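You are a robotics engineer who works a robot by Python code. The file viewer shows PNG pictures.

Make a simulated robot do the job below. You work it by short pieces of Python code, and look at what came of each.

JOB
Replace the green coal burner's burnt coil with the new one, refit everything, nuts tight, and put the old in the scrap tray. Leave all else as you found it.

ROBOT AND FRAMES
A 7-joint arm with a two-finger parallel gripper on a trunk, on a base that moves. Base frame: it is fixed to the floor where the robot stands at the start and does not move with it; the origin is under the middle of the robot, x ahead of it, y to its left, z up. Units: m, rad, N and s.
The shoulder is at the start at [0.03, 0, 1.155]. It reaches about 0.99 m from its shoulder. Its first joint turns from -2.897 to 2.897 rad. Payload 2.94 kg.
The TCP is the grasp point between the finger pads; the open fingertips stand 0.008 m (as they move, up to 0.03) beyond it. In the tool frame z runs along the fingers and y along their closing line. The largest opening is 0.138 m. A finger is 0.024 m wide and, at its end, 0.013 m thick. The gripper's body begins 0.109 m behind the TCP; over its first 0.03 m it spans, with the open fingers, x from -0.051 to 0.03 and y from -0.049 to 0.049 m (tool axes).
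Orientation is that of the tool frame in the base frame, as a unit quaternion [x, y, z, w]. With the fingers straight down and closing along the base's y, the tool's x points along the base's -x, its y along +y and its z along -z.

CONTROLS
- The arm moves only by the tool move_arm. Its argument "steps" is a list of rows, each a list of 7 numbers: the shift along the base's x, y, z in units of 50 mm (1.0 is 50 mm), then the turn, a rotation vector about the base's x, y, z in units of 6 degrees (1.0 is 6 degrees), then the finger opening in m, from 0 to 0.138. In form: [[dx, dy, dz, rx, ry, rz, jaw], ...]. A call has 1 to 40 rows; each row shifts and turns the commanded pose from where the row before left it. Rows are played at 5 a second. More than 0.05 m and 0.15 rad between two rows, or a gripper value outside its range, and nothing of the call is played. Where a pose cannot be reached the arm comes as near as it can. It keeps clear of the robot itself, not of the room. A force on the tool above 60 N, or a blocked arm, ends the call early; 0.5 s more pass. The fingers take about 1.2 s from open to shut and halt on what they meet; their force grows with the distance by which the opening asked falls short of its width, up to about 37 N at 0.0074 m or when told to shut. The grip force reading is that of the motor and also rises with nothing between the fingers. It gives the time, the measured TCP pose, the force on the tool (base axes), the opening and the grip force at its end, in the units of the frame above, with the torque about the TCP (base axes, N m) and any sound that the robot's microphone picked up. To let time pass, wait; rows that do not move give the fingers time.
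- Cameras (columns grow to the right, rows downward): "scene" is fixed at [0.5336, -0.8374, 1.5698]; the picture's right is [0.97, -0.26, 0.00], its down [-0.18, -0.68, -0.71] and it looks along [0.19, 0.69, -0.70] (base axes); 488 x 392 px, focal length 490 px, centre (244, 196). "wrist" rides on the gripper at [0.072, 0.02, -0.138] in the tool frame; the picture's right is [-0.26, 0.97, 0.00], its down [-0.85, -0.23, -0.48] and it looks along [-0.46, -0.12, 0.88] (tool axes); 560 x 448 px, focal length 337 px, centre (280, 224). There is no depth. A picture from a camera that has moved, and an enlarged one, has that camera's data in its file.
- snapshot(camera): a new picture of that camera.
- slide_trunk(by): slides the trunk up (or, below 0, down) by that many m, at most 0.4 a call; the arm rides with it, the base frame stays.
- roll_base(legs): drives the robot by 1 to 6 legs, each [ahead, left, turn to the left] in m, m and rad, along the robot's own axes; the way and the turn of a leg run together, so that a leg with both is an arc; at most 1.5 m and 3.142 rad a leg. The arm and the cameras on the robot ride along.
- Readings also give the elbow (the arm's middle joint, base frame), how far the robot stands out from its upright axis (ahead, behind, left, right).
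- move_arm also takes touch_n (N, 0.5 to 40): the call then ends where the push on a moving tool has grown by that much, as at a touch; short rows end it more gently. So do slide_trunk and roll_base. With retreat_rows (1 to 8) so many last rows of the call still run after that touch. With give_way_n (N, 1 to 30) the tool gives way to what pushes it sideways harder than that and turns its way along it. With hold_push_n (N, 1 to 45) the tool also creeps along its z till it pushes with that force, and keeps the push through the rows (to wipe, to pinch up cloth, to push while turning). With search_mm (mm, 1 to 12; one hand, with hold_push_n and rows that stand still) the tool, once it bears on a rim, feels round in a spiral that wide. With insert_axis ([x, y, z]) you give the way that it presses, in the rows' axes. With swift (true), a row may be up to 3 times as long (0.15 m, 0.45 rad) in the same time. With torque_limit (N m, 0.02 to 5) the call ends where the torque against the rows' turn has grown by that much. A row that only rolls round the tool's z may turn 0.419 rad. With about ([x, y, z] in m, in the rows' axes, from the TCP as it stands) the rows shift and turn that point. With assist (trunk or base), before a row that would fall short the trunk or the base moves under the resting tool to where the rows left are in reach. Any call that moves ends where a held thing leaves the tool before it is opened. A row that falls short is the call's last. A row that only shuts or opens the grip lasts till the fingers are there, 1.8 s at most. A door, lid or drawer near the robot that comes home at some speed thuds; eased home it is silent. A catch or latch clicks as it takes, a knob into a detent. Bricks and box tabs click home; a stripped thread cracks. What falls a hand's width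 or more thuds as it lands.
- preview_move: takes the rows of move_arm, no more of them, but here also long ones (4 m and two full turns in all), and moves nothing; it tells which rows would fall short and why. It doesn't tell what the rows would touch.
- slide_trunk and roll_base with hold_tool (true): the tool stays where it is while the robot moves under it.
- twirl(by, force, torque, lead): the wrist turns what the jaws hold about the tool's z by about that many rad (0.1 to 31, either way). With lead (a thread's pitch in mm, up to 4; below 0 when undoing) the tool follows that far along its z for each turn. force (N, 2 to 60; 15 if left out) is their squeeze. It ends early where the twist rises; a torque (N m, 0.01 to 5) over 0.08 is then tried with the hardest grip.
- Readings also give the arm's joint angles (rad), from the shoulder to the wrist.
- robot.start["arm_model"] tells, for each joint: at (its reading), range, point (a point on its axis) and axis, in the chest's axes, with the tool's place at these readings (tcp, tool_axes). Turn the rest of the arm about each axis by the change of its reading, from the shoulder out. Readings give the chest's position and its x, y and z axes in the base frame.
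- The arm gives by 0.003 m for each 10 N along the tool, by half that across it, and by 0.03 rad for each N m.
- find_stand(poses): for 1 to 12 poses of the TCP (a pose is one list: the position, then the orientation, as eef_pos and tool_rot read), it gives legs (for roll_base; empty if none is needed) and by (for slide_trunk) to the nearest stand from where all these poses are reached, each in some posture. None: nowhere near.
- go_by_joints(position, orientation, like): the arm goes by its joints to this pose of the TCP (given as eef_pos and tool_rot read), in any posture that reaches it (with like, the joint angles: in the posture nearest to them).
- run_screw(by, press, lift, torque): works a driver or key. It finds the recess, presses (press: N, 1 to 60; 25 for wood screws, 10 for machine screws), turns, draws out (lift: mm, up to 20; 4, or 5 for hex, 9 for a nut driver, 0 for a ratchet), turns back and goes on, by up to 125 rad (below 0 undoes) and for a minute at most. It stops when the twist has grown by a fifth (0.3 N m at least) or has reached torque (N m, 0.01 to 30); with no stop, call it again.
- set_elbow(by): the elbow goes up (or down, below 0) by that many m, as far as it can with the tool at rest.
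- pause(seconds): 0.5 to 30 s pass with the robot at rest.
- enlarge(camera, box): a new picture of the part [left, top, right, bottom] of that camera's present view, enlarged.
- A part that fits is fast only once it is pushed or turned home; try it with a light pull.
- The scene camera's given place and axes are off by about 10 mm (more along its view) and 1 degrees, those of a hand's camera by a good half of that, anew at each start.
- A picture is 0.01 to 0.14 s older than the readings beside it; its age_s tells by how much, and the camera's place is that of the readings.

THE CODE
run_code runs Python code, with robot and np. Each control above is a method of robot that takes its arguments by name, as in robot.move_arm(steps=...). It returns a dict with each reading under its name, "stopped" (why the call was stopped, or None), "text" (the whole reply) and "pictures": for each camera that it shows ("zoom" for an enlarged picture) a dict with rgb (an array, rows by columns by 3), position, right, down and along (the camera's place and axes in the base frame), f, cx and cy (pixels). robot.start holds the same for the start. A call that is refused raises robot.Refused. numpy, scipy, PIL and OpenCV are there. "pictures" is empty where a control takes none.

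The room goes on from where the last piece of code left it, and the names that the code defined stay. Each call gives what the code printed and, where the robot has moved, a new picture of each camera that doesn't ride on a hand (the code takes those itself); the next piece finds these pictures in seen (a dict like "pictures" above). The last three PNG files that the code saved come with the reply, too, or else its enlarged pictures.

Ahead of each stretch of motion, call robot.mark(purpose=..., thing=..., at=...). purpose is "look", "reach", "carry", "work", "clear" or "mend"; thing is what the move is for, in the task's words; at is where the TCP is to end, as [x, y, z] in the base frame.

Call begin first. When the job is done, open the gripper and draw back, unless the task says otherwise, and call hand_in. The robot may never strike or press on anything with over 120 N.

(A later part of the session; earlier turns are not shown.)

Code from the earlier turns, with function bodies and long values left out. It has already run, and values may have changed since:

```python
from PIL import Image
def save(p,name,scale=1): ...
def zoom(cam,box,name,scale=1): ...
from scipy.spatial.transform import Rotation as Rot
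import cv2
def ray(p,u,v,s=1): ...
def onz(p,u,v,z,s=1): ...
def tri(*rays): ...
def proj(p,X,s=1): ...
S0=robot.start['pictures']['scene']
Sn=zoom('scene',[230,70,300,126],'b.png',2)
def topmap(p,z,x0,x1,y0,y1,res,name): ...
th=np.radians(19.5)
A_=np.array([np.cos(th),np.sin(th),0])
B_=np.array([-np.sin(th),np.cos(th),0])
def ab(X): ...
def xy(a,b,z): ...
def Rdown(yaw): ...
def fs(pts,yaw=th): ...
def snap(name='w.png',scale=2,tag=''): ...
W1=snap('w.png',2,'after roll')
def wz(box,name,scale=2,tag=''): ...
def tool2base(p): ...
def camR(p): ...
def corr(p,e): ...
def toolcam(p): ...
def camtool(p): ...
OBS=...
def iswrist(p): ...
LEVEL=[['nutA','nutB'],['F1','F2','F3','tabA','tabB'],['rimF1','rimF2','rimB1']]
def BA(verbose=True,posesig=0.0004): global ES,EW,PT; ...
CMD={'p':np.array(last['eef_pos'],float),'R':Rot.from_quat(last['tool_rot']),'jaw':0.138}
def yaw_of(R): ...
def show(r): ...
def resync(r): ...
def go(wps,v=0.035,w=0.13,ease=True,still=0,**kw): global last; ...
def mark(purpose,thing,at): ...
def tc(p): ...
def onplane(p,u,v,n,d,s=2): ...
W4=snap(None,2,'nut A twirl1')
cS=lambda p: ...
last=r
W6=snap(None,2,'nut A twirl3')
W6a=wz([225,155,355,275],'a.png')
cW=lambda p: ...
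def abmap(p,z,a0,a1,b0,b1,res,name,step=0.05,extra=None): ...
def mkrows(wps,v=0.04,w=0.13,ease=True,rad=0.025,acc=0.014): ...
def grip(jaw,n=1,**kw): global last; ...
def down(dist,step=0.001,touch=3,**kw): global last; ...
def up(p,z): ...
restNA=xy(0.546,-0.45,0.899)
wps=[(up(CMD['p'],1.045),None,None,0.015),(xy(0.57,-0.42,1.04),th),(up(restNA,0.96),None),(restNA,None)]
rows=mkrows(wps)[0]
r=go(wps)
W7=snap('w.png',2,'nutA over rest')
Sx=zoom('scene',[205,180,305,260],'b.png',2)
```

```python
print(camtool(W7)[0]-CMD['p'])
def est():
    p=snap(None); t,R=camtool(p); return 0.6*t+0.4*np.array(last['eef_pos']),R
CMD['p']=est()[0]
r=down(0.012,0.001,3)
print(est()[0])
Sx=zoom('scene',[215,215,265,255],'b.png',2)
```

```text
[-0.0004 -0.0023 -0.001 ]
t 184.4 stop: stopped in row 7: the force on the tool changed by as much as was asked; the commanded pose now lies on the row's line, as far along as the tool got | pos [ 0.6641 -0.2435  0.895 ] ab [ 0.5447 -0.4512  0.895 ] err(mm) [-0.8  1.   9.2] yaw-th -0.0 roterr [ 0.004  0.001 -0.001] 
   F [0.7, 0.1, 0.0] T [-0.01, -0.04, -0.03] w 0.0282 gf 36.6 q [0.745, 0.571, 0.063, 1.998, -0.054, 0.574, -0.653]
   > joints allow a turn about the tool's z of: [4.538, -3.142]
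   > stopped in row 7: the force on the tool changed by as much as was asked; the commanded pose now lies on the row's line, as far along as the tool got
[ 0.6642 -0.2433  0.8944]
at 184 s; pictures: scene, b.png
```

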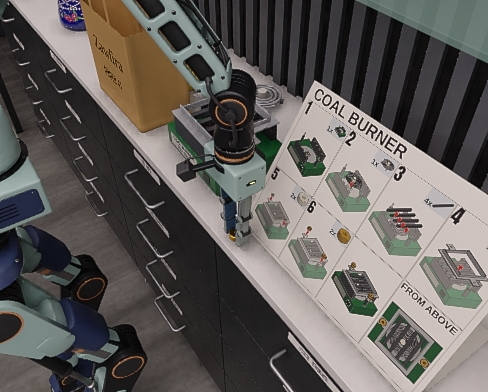

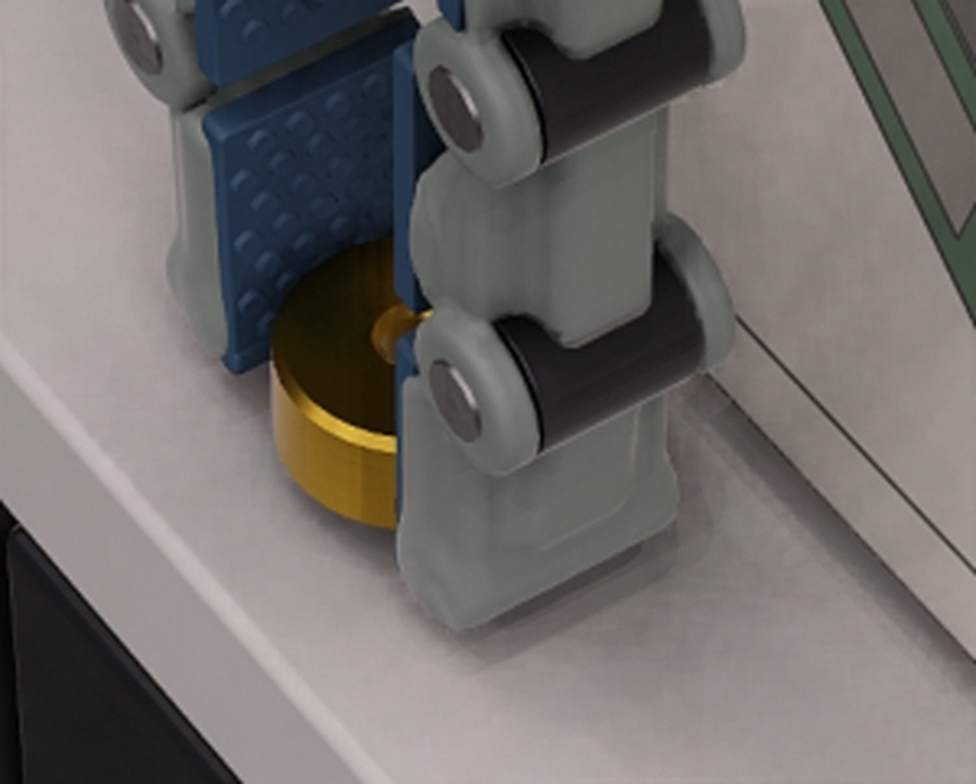

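```python
CMD['p']=est()[0]
REST={'nutA':CMD['p'].copy()}
mark('clear','right nut',up(CMD['p'],0.96))
r=grip(0.042)
W8a=wz([225,155,355,275],'a.png')
nB=PT['nutB']
mark('reach','left nut',up(nB,1.009))
wps=[(up(CMD['p'],0.97),None,None),(xy(0.56,-0.39,1.05),None),(up(nB,1.055),th),(up(nB,1.011),None,None,0.02)]
r=go(wps)
W9=snap('w.png',2,'around nut B'); print(camtool(W9)[0]-CMD['p'])
W9a=wz([225,155,355,275],'b.png')
```

```text
t 184.9 stop: None | pos [ 0.6641 -0.2452  0.8945] ab [ 0.5442 -0.4528  0.8945] err(mm) [-0.1 -1.9  0.1] yaw-th -0.0 roterr [ 0.004  0.001 -0.001] 
   F [-0.8, 0.0, 0.6] T [0.02, 0.0, 0.03] w 0.0419 gf 0.1 q [0.747, 0.571, 0.063, 1.998, -0.054, 0.574, -0.656]
   > mean force: [0.16, -0.16, 0.1]
   > joints allow a turn about the tool's z of: [4.538, -3.142]
t 188.8 stop: None | pos [0.671  0.0867 1.0133] ab [ 0.6615 -0.1423  1.0133] err(mm) [ 0.2 -2.3  2.3] yaw-th -0.0 roterr [ 0.004  0.001 -0.001] 
   F [-0.7, 1.4, 0.6] T [0.0, 0.0, -0.01] w 0.0419 gf 0.0 q [0.161, 0.379, 0.269, 1.888, -0.122, 0.888, 0.161]
   > joints allow a turn about the tool's z of: [3.84, -4.014]
[-0.0006 -0.0029  0.0021]
at 189 s; pictures: scene, a.png, w.png, b.png
```

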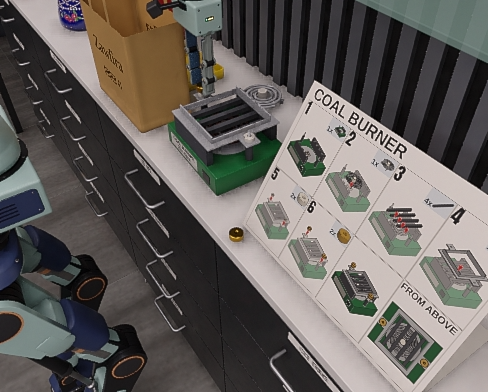

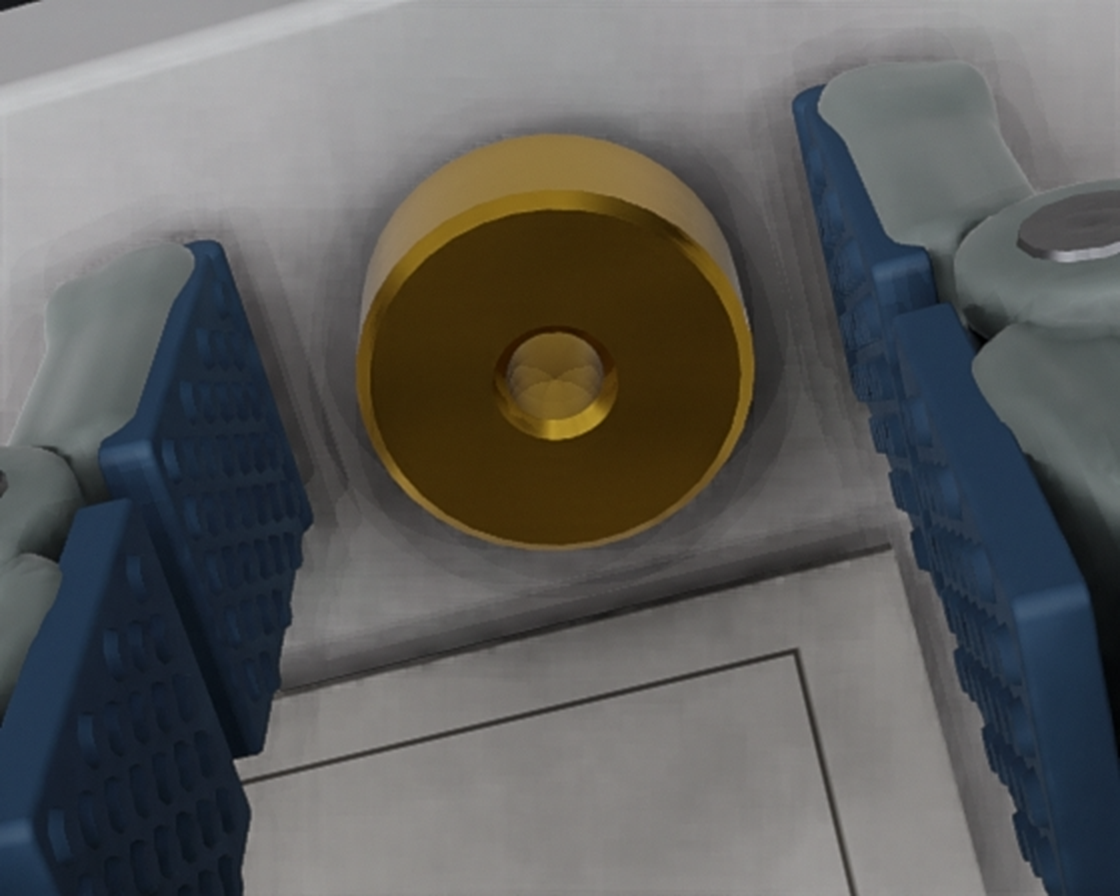

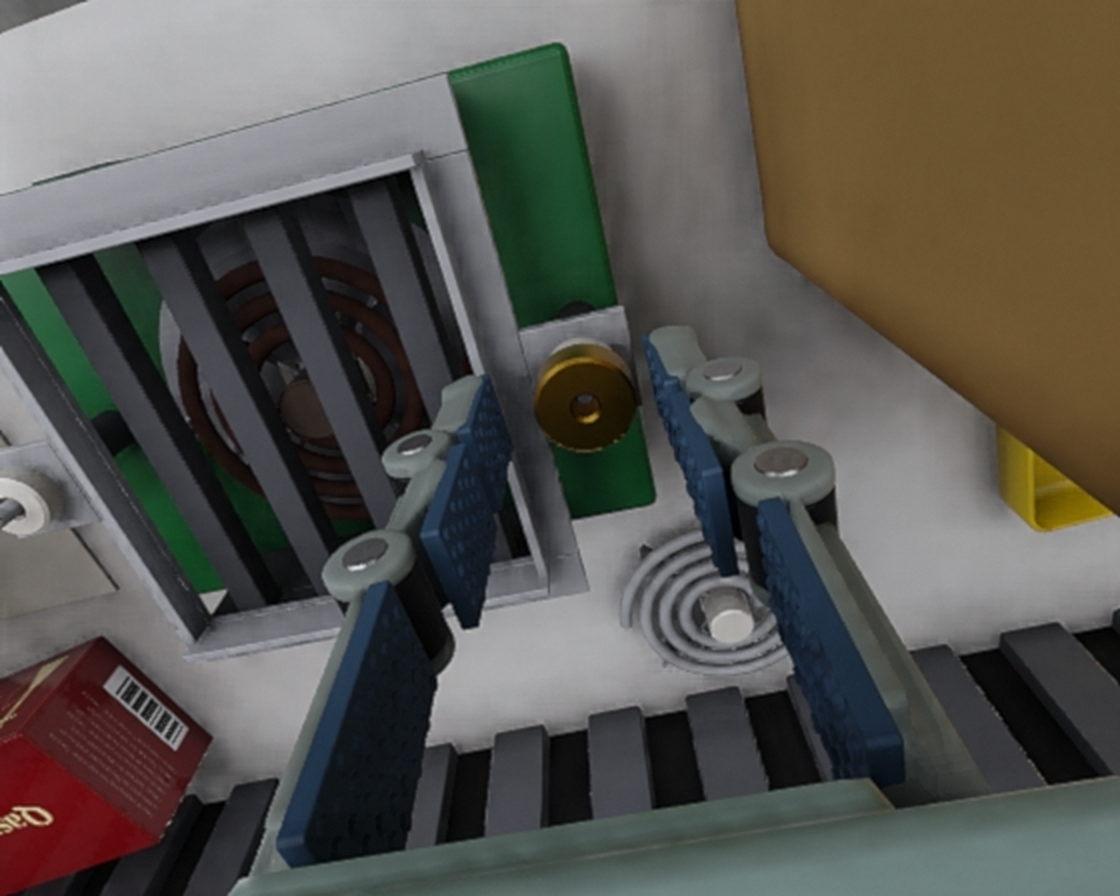

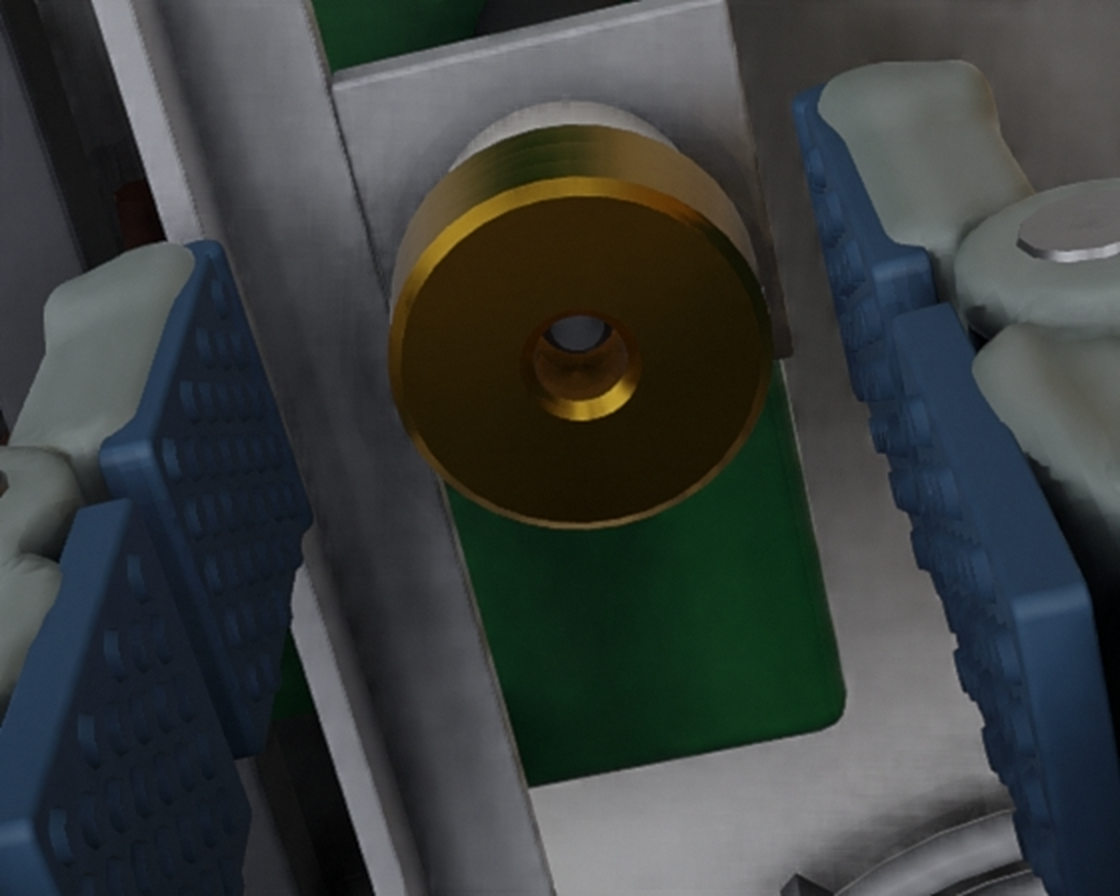

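```python
def circ_in_tool(p,uc,vc,u1,u2,vm,dia,dz=0.001):
    f=lambda z: np.linalg.norm(onplane(tc(p),u1,vm,[0,0,1],z+dz)-onplane(tc(p),u2,vm,[0,0,1],z+dz))
    z=np.interp(dia,[f(-0.02),f(0.2)],[-0.02,0.2]); return onplane(tc(p),uc,vc,[0,0,1],z)
print('A rest',circ_in_tool(W8a,555.5,383,356,754,369,0.02795))
print('A held',circ_in_tool(W6a,546,383,346,745,369,0.02795))
nt=circ_in_tool(W9a,581,366,389,773,353,0.02795); print('B',nt)
OBS['nutB'].append((W9a,581,366)); OBS['tabB'].append((W9,624,307)); OBS['F3'].append((W9,446,73)); OBS['rimF2'].append((W9,412,154))
OBS['F4']=[(W9,588,591),(W4,76,585)]; LEVEL[1].append('F4')
OBS['newknob']=[(W9,731,625),(Sn,454,287)]
OBS['F2'].append((W4,298,229))
D=BA(posesig=0.0007)
```

```text
A rest [-0.0001  0.0006  0.0179]
A held [0.0002 0.     0.0175]
B [-0.0022  0.0022  0.0243]
  resid F1 [0.5659 2.9485]
  resid F2 [-3.4422  0.7831]
  resid tabA [-0.7194  3.2936]
cost 20.751943451196595 ES [-0.003   0.0006  0.0075 -0.0001 -0.0137 -0.0076] 
EW [-0.0045  0.0014 -0.0033  0.0016  0.0031 -0.0076] +- [0.0004 0.0006 0.0013 0.0025 0.0023 0.0011] 
finger [ 0.0123  0.0695  0.0081  0.0118  0.0708 -0.0246]
nutA [ 0.7283 -0.0899  0.9909] [ 0.6565 -0.3279  0.9909] +- [0.0005 0.0004 0.0014]
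nutB [0.6707 0.089  0.9909] [ 0.6619 -0.14    0.9909] +- [0.0005 0.0006 0.0014]
F1 [ 0.6427 -0.1009  0.9628] [ 0.5722 -0.3096  0.9628] +- [0.0005 0.0004 0.0014]
F2 [ 0.8041 -0.0485  0.9629] [ 0.7418 -0.3142  0.9629] +- [0.0006 0.0005 0.0014]
F3 [0.5949 0.0476 0.963 ] [ 0.5767 -0.1537  0.963 ] +- [0.0006 0.0006 0.0014]
tabA [ 0.7185 -0.11    0.9628] [ 0.6406 -0.3436  0.9628] +- [0.0004 0.0004 0.0014]
tabB [0.6507 0.0993 0.9629] [ 0.6465 -0.1236  0.9629] +- [0.0006 0.0007 0.0014]
rimF1 [ 0.6537 -0.0855  0.9795] [ 0.5877 -0.2988  0.9795] +- [0.0004 0.0004 0.0014]
rimF2 [0.6127 0.0416 0.9793] [ 0.5915 -0.1654  0.9793] +- [0.0005 0.0006 0.0014]
rimB1 [ 0.7862 -0.0428  0.9793] [ 0.7268 -0.3028  0.9793] +- [0.0006 0.0005 0.0014]
boardback [ 0.8632 -0.1497  0.8597] [ 0.7637 -0.4292  0.8597] +- [0.0015 0.0009 0.0026]
board [ 0.6817 -0.2154  0.8654] [ 0.5707 -0.4307  0.8654] +- [0.0015 0.001  0.0028]
redbox [ 0.8976 -0.1663  0.862 ] [ 0.7906 -0.4564  0.862 ] +- [0.0018 0.001  0.0027]
oldknob [ 0.6991 -0.0004  0.9468] [ 0.6589 -0.2337  0.9468] +- [0.0007 0.0006 0.0019]
tabAi_b [ 0.7387 -0.0702  0.9631] [ 0.6729 -0.3128  0.9631] +- [0.0004 0.0004 0.0014]
F4 [0.7559 0.0993 0.963 ] [ 0.7456 -0.1587  0.963 ] +- [0.0008 0.0009 0.0014]
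newknob [0.8355 0.1855 0.8894] [ 0.8495 -0.104   0.8894] +- [0.0014 0.0017 0.0022]
at 189 s; pictures: none, as the robot has not moved
```

```python
def toolshift(d,R=None):
    R=CMD['R'] if R is None else R
    return R.apply(d)
nt=onplane(tc(W9a),581,366,[0,0,1],0.0228); print(nt)
tg=CMD['p']+toolshift(nt-np.array([0,0,0.0177]))
r=go([(tg,None,0.036)],v=0.02)
W10a=wz([225,155,355,275],'a.png')
print(est()[0],CMD['p'])
```

```text
[-0.0015  0.0023  0.0228]
t 189.5 stop: None | pos [0.6718 0.091  1.0064] ab [ 0.6636 -0.1385  1.0064] err(mm) [ 0.3 -0.7  0.5] yaw-th -0.0 roterr [ 0.002  0.    -0.001] 
   F [-0.2, -0.5, 0.3] T [-0.01, 0.0, -0.01] w 0.0358 gf 0.0 q [0.15, 0.394, 0.267, 1.887, -0.129, 0.876, 0.173]
   > joints allow a turn about the tool's z of: [3.84, -4.014]
[0.6712 0.0898 1.0066] [0.6715 0.0917 1.0059]
at 190 s; pictures: scene, a.png
```

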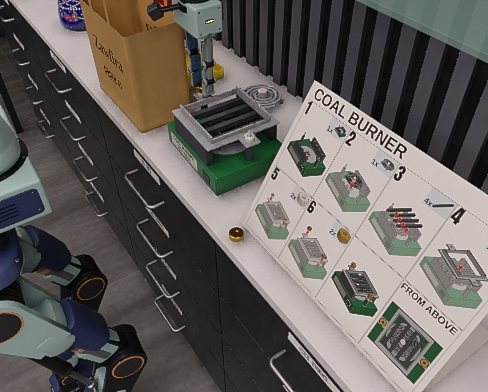

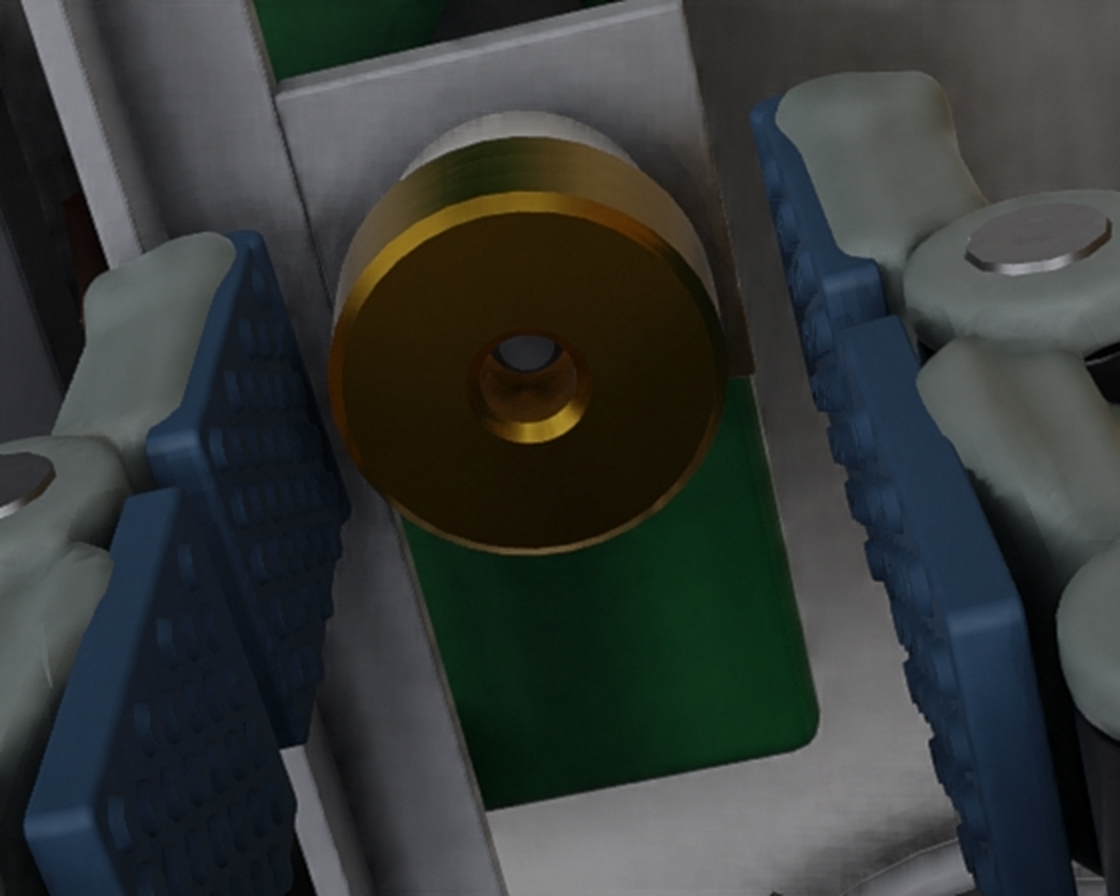

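```python
nt=onplane(tc(W10a),529,386.5,[0,0,1],0.0177); print(nt)
r=go([(CMD['p']+toolshift([nt[0],nt[1]*0.8,0]),None,0.032)],v=0.02)
mark('work','left nut',CMD['p'])
tot=0
for i in range(5):
    r=robot.twirl(by=-31,force=25 if i==0 else 20,torque=0.8,lead=-1.0) if i==0 else robot.twirl(by=-31,force=20,lead=-1.0)
    last=r; show(r)
    if r['stopped']: break
W11=snap('w.png',1,'nut B twirl'); print(camtool(W11)[0],camtool(W11)[0]-W11['eef'])
W11a=wz([225,155,355,275],'a.png')
Sx=zoom('scene',[170,60,240,120],'b.png',2)
```

```text
[ 0.0002 -0.0012  0.0177]
t 190.1 stop: None | pos [0.6711 0.0899 1.0071] ab [ 0.6626 -0.1393  1.0071] err(mm) [-0.5 -0.8  1.2] yaw-th -0.2 roterr [ 0.004  0.001 -0.003] 
   F [0.0, -0.1, 0.0] T [0.01, -0.02, 0.02] w 0.0315 gf 0.0 q [0.154, 0.393, 0.267, 1.888, -0.127, 0.874, 0.171]
   > joints allow a turn about the tool's z of: [3.84, -4.014]
t 250.4 stop: None | pos [0.6721 0.0913 1.009 ] ab [ 0.664  -0.1383  1.009 ] err(mm) [0.5 0.6 3.1] yaw-th -150.0 roterr [ 0.003  0.    -2.617] 
   F [-0.1, 0.7, -0.2] T [0.0, -0.01, 0.02] w 0.042 gf 0.0 q [0.777, 0.684, 1.138, 1.88, -0.716, 1.061, -3.014]
   > mean force: [-0.13, 0.24, 0.32]
   > the wrist leant on something, up to 51 N
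   > hardest press of base, trunk or arm so far: 50 N
   > fingers rolled: -16.232
   > strokes: 6
t 262.0 stop: the arm was blocked (hand on something outside); the commanded pose is now the measured one | pos [0.6726 0.0877 1.0078] ab [ 0.6633 -0.1418  1.0078] err(mm) [ 1.  -3.   1.9] yaw-th 83.2 roterr [0.004 0.001 1.451] 
   F [6.5, 4.0, 2.2] T [0.1, -0.2, 0.0] w 0.0278 gf 37.3 q [0.407, 0.469, 0.592, 1.862, -0.319, 0.918, -1.126]
   > the wrist leant on something, up to 67 N
   > hardest press of base, trunk or arm so far: 66 N
   > stops so far: 1
   > stopped: the arm was blocked (hand on something outside); the commanded pose is now the measured one
   > fingers rolled: -0.698
   > strokes: 1
[0.6712 0.088  1.0079] [-0.0014  0.0003  0.0001]
at 262 s; hardest press of base, trunk or arm so far: 66 N; pictures: scene, w.png, a.png, b.png
```

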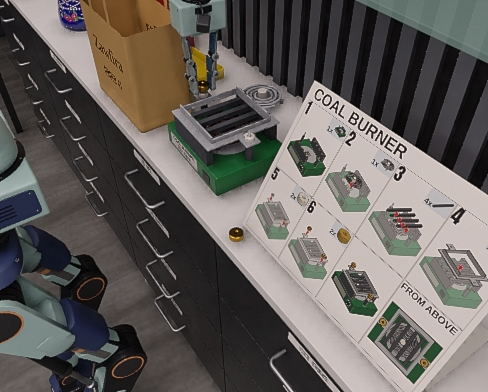

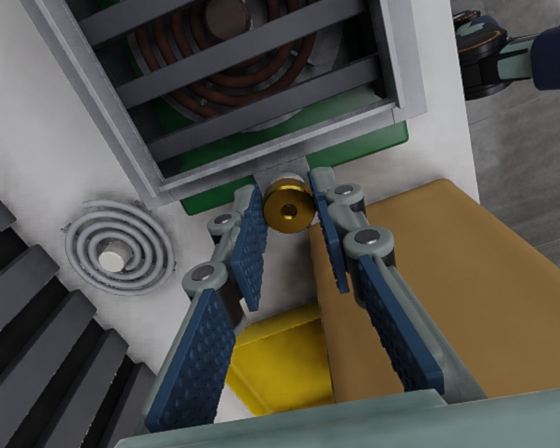

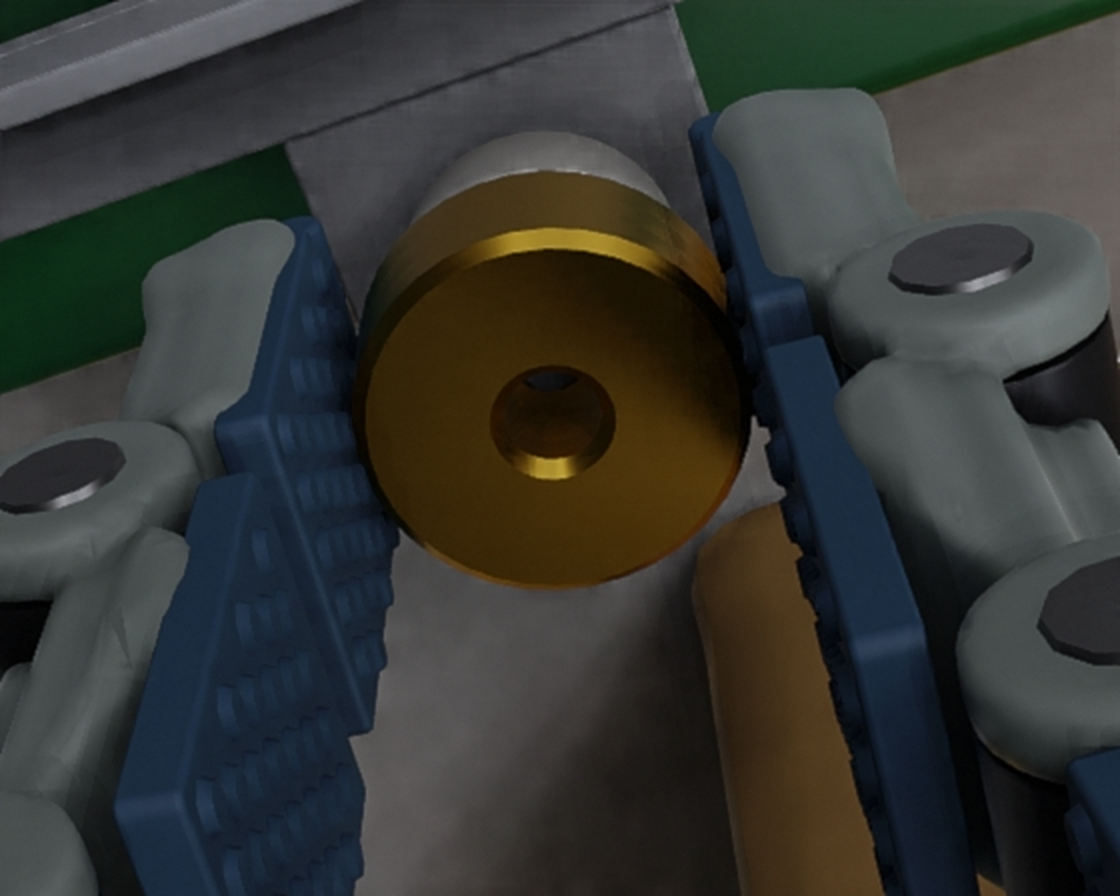

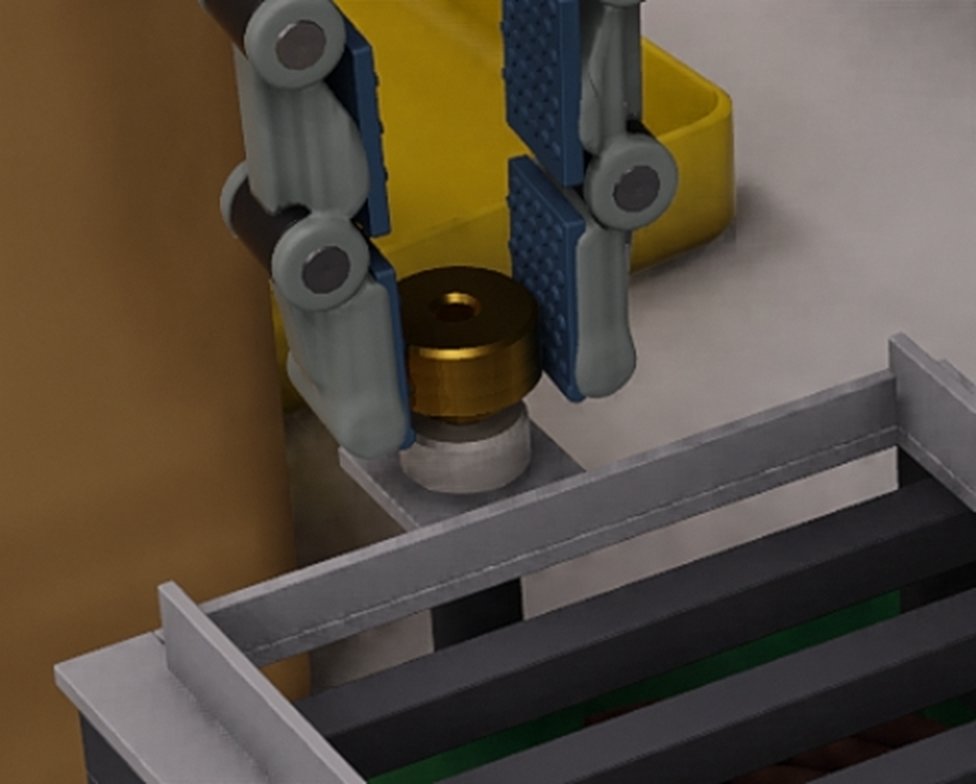

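```python
print(last['text'])
S1=robot.snapshot(camera='scene')['pictures']['scene']
Sg=zoom('scene',[330,0,488,120],'a.png',2)
Sy=zoom('scene',[70,0,260,140],'b.png',2)
Image.fromarray(np.hstack([S0['rgb'][:200,60:300],S1['rgb'][:200,60:300]])).resize((1440,600),Image.LANCZOS).save('c.png')
for uv in [(386,0),(487,55)]:
    for a in (0.55,0.6,0.65,0.7,0.75,0.8,0.93):
        print(uv,ab(onplane(cS(S0),*uv,A_,a,1)))
```

```text
time_s: 262.0
eef_pos: [0.6726, 0.0877, 1.0078]
tool_rot: [0.781, -0.625, -0.002, 0.0]
wrist_force: [6.5, 4.0, 2.2]
wrist_torque: [0.1, -0.2, 0.0]
width: 0.0278
gripper_force: 37.3
joint angles: [0.407, 0.469, 0.592, 1.862, -0.319, 0.918, -1.126]
elbow: [0.4409, -0.0846, 1.4649]
the wrist leant on something, up to 67 N
trunk travel left (down, up): [-0.378, 0.076]
robot x, y, heading: [0.2215, -0.0982, 0.333]
stands out: [0.536, 0.283, 0.283, 0.283]
chest position: [0.2184, -0.102, 1.1578]
chest axes: [[0.9454, 0.3259, 0.0069], [-0.3259, 0.9454, 0.0017], [-0.006, -0.0039, 1.0]]
hardest press of base, trunk or arm so far: 66 N
stops so far: 1
stopped: the arm was blocked (hand on something outside); the commanded pose is now the measured one
fingers rolled: -0.698
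strokes: 1
(386, 0) [ 0.55   -0.6875  1.3916]
(386, 0) [ 0.6    -0.6455  1.3652]
(386, 0) [ 0.65   -0.6034  1.3387]
(386, 0) [ 0.7    -0.5614  1.3123]
(386, 0) [ 0.75   -0.5194  1.2858]
(386, 0) [ 0.8    -0.4773  1.2594]
(386, 0) [ 0.93   -0.368   1.1906]
(487, 55) [ 0.55   -0.7894  1.3868]
(487, 55) [ 0.6    -0.763   1.3596]
(487, 55) [ 0.65   -0.7366  1.3325]
(487, 55) [ 0.7    -0.7102  1.3053]
(487, 55) [ 0.75   -0.6838  1.2781]
(487, 55) [ 0.8    -0.6574  1.251 ]
(487, 55) [ 0.93   -0.5887  1.1803]
at 262 s; hardest press of base, trunk or arm so far: 66 N; pictures: a.png, b.png, c.png
```

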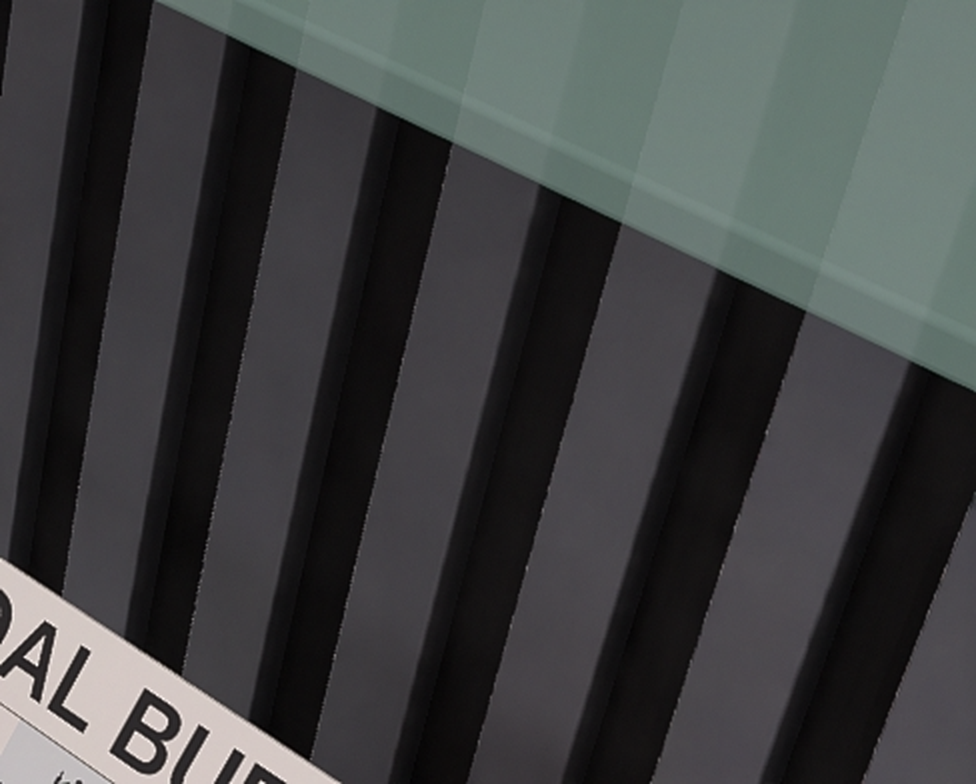

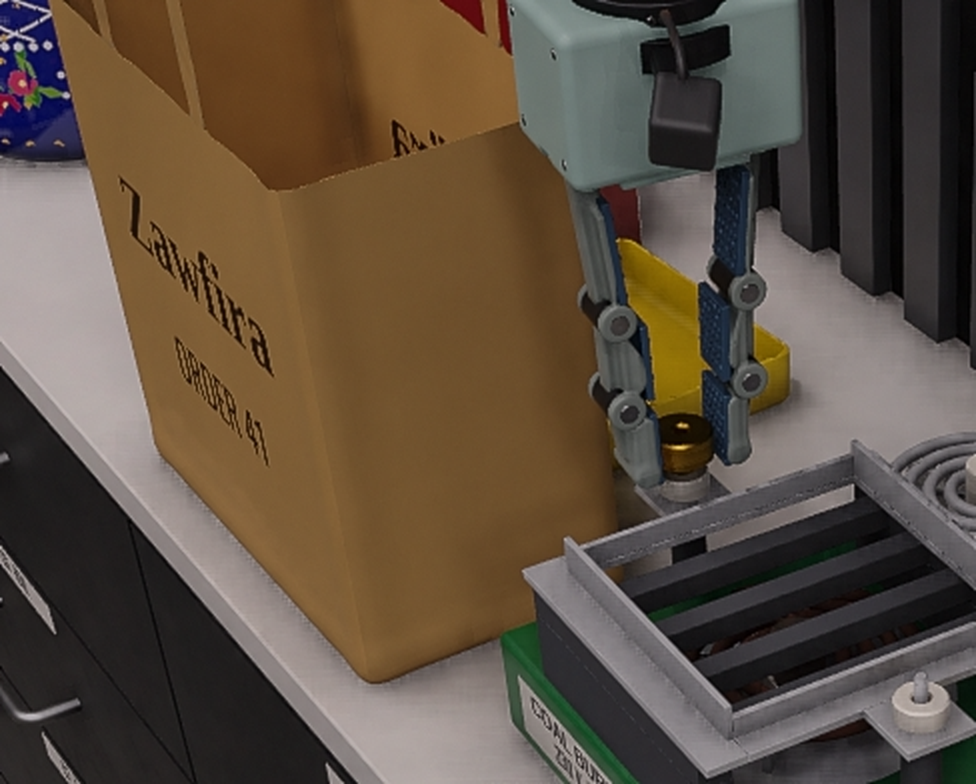

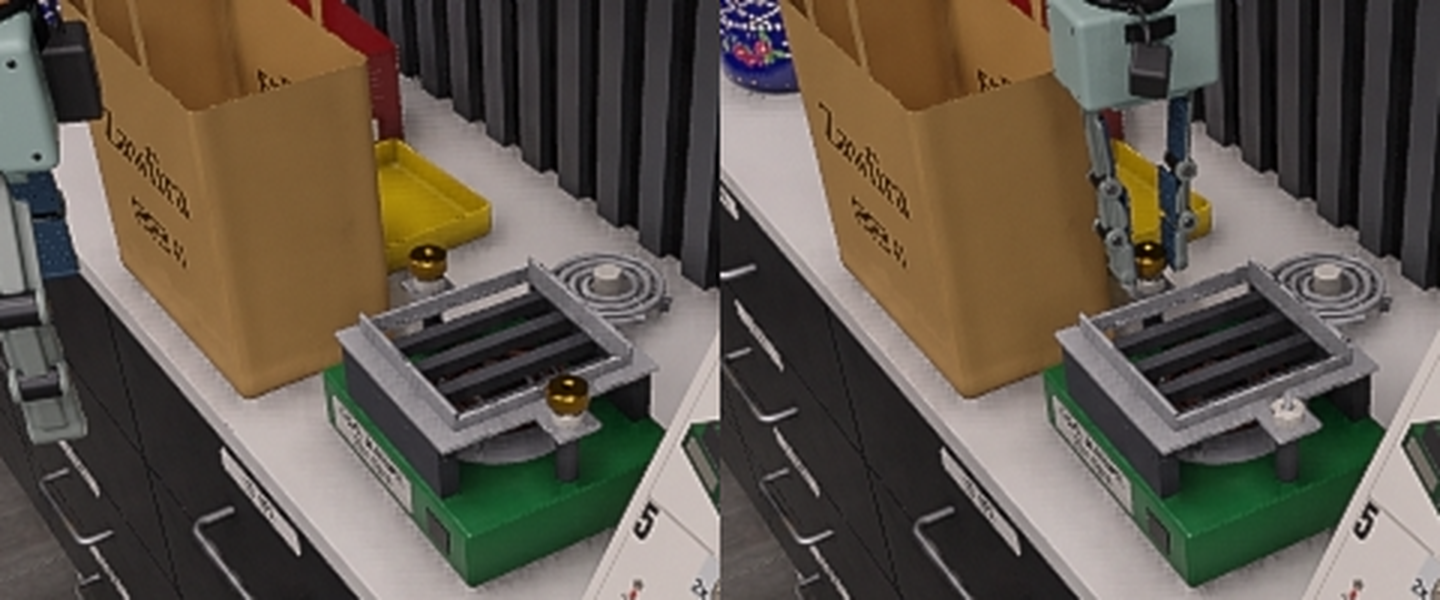

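```python
resync(last); CMD['p']=est()[0]; CMD['jaw']=0.0
def show2(r): print('   chest',ab(r['chest position']),'zaxis',ab(r['chest axes'][2]),'elbow',ab(r['elbow']))
nutc=np.array([PT['nutB'][0],PT['nutB'][1],0.987])
lean=Rot.from_rotvec(-B_*np.radians(2.5))
print('wrist dir',ab(lean.apply([0,0,0.3])))
yaw0=yaw_of(CMD['R'])
R2=lean*Rdown(yaw0)
p2=nutc+lean.apply([0,0,1.0085-0.987])
mark('mend','left nut: take the wrist off the shelf',p2)
rows,p,R,j=mkrows([(p2,R2,0.04)],w=0.022,ease=False)
for row in rows: row[6]=0.04
print(rows)
r=robot.move_arm(steps=rows); last=r; CMD.update(p=p,R=R,jaw=0.04); show(r); show2(r)
W12a=wz([225,155,355,275],'a.png')
```

```text
wrist dir [-0.0131  0.      0.2997]
[[-0.0128576979678785, 0.005281968422305994, 0.004161857016002912, 0.03841071830512114, -0.14085981621384358, -0.00024834767011918616, 0.04], [-0.01285769796787628, 0.005281968422306271, 0.004161857016011794, 0.038410718305121036, -0.14085981621384322, -0.0002483476701181253, 0.04], [-0.0128576979678785, 0.005281968422305994, 0.004161857016002912, 0.03841071830512112, -0.1408598162138434, -0.00024834767012342685, 0.04]]
t 263.4 stop: None | pos [0.6742 0.0908 1.0049] ab [ 0.6658 -0.1395  1.0049] err(mm) [ 4.4  2.1 -3.6] yaw-th 83.2 roterr [-0.006  0.006 -0.   ] 
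   F [0.2, -0.1, 0.9] T [-0.01, -0.01, -0.02] w 0.0401 gf 0.0 q [0.414, 0.433, 0.593, 1.911, -0.323, 0.857, -1.115]
   > joints allow a turn about the tool's z of: [5.236, -2.443]
   > the wrist leant on something, up to 52 N
   > hardest press of base, trunk or arm so far: 66 N
   > stops so far: 1
   chest [ 0.1759 -0.1683  1.1574] zaxis [0. 0. 1.] elbow [ 0.375  -0.2214  1.4723]
at 263 s; hardest press of base, trunk or arm so far: 66 N; pictures: scene, a.png
```

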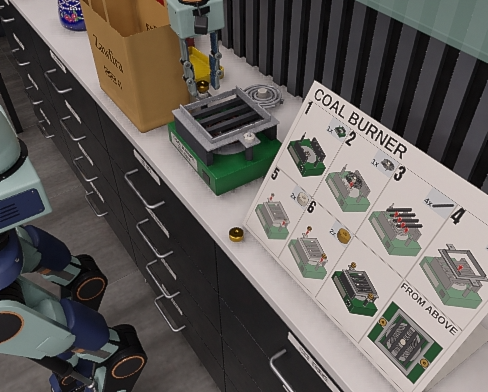

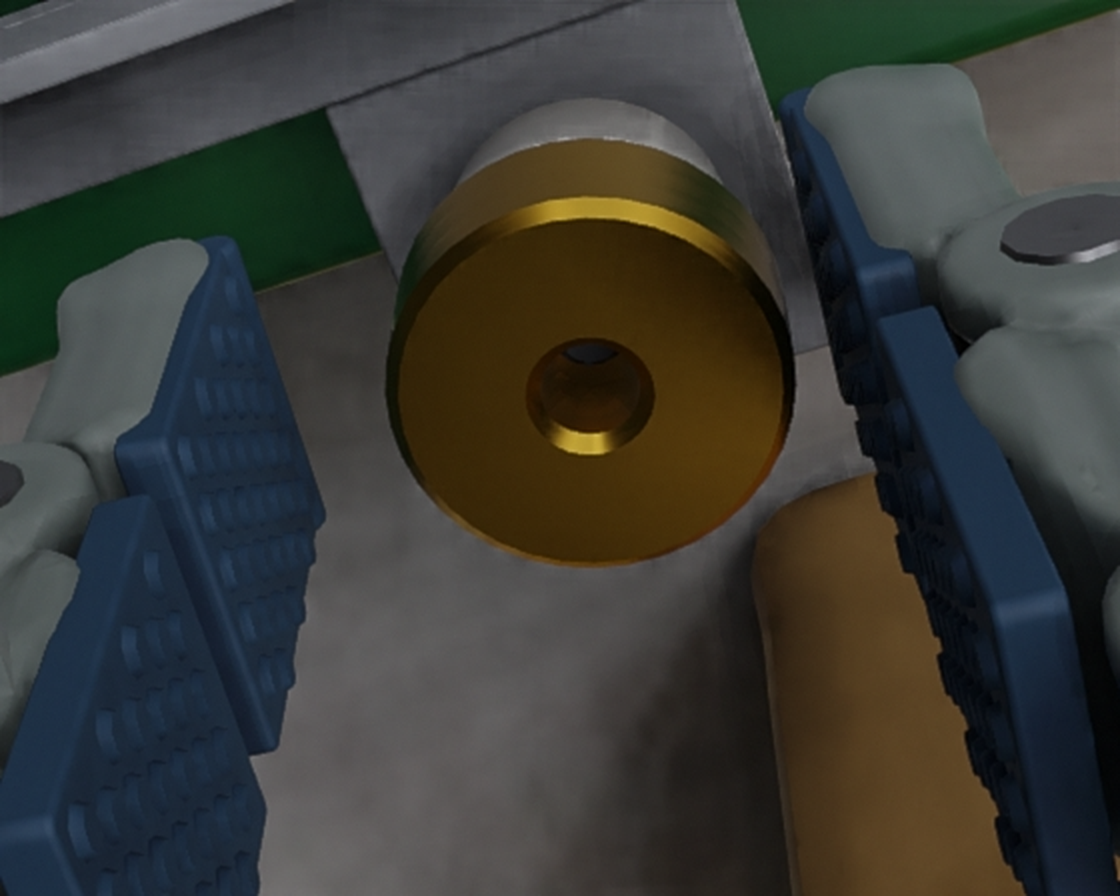

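```python
CMD['p']=est()[0]; CMD['R']=Rot.from_quat(last['tool_rot'])
print(ab(CMD['p']))
def Rtilt(yaw,tilt): # yaw relative to counter normal (deg); tilt (deg): fingers swing away from the camera side
    return Rdown(th+np.radians(yaw))*Rot.from_euler('y',-np.radians(tilt))
Rl=Rtilt(83,58); print('z tool',ab(Rl.apply([0,0,1])))
p0=CMD['p'].copy()
wps=[(p0+np.array([0,0,0.03])-0.003*A_,Rot.from_rotvec(-B_*np.radians(2))*CMD['R'],None,0.012),(xy(0.61,-0.17,1.07),None),(xy(0.60,-0.24,1.20),Rl)]
rows=mkrows(wps)[0]; print(len(rows)); print(robot.preview_move(steps=rows)['text'])
```

```text
[ 0.6651 -0.1399  1.0052]
z tool [ 0.1034  0.8417 -0.5299]
14
every row is in reach
at 263 s; hardest press of base, trunk or arm so far: 66 N; pictures: scene
```

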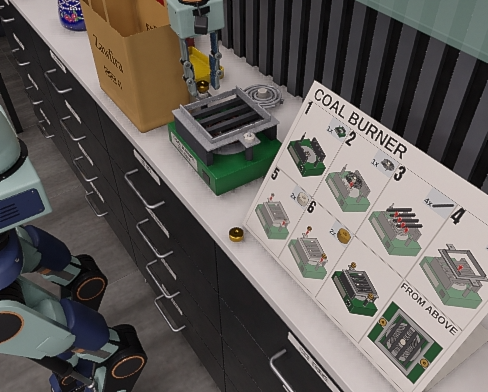

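```python
wps=[(p0+np.array([0,0,0.036])-0.003*A_,Rot.from_rotvec(-B_*np.radians(2))*CMD['R'],None,0.012),(xy(0.61,-0.17,1.08),None),(xy(0.60,-0.24,1.20),Rl,0.09)]
mark('look','glass shelf over the burner',xy(0.60,-0.24,1.20))
r=go(wps); show2(r)
W13=snap('w.png',2,'shelf look')
```

```text
t 266.7 stop: None | pos [ 0.6459 -0.0239  1.1996] ab [ 0.6009 -0.2381  1.1996] err(mm) [ 0.2  2.  -0.4] yaw-th 83.2 roterr [ 0.003 -0.     0.002] 
   F [-0.4, 0.6, -0.1] T [0.02, -0.01, -0.06] w 0.0897 gf 0.0 q [1.086, 0.377, 0.51, 1.747, 0.698, 1.604, -2.197]
   > joints allow a turn about the tool's z of: [5.411, -0.873]
   > hardest press of base, trunk or arm so far: 66 N
   > stops so far: 1
   chest [ 0.1756 -0.1685  1.1574] zaxis [-0.0001 -0.0002  1.    ] elbow [ 0.293  -0.3029  1.4815]
at 267 s; hardest press of base, trunk or arm so far: 66 N; pictures: scene, w.png
```

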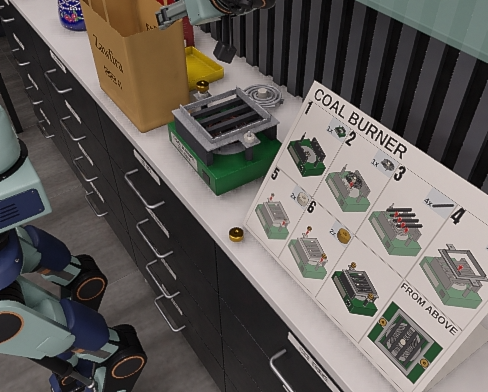

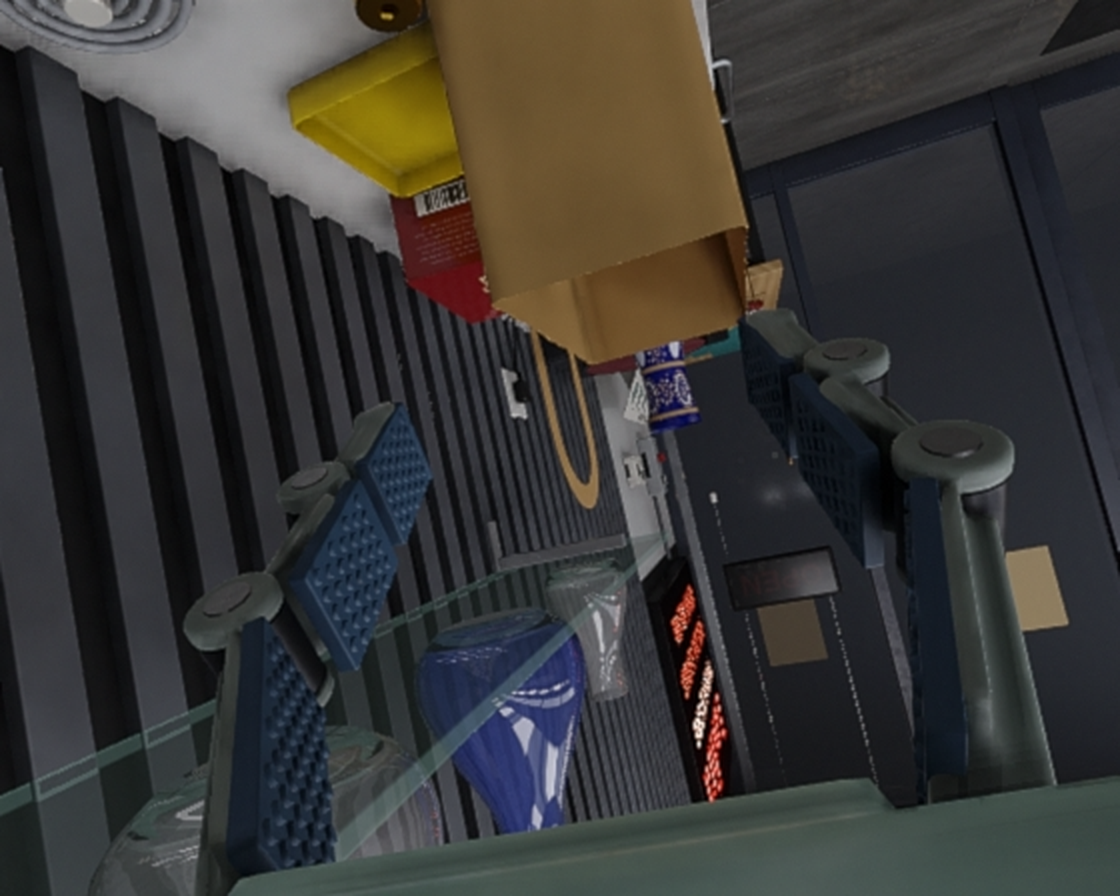

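```python
W13a=wz([150,240,370,440],'a.png')
W13b=wz([0,300,200,448],'b.png')
W13c=wz([120,0,400,260],'c.png')
```

```text
at 267 s; hardest press of base, trunk or arm so far: 66 N; pictures: a.png, b.png, c.png
```

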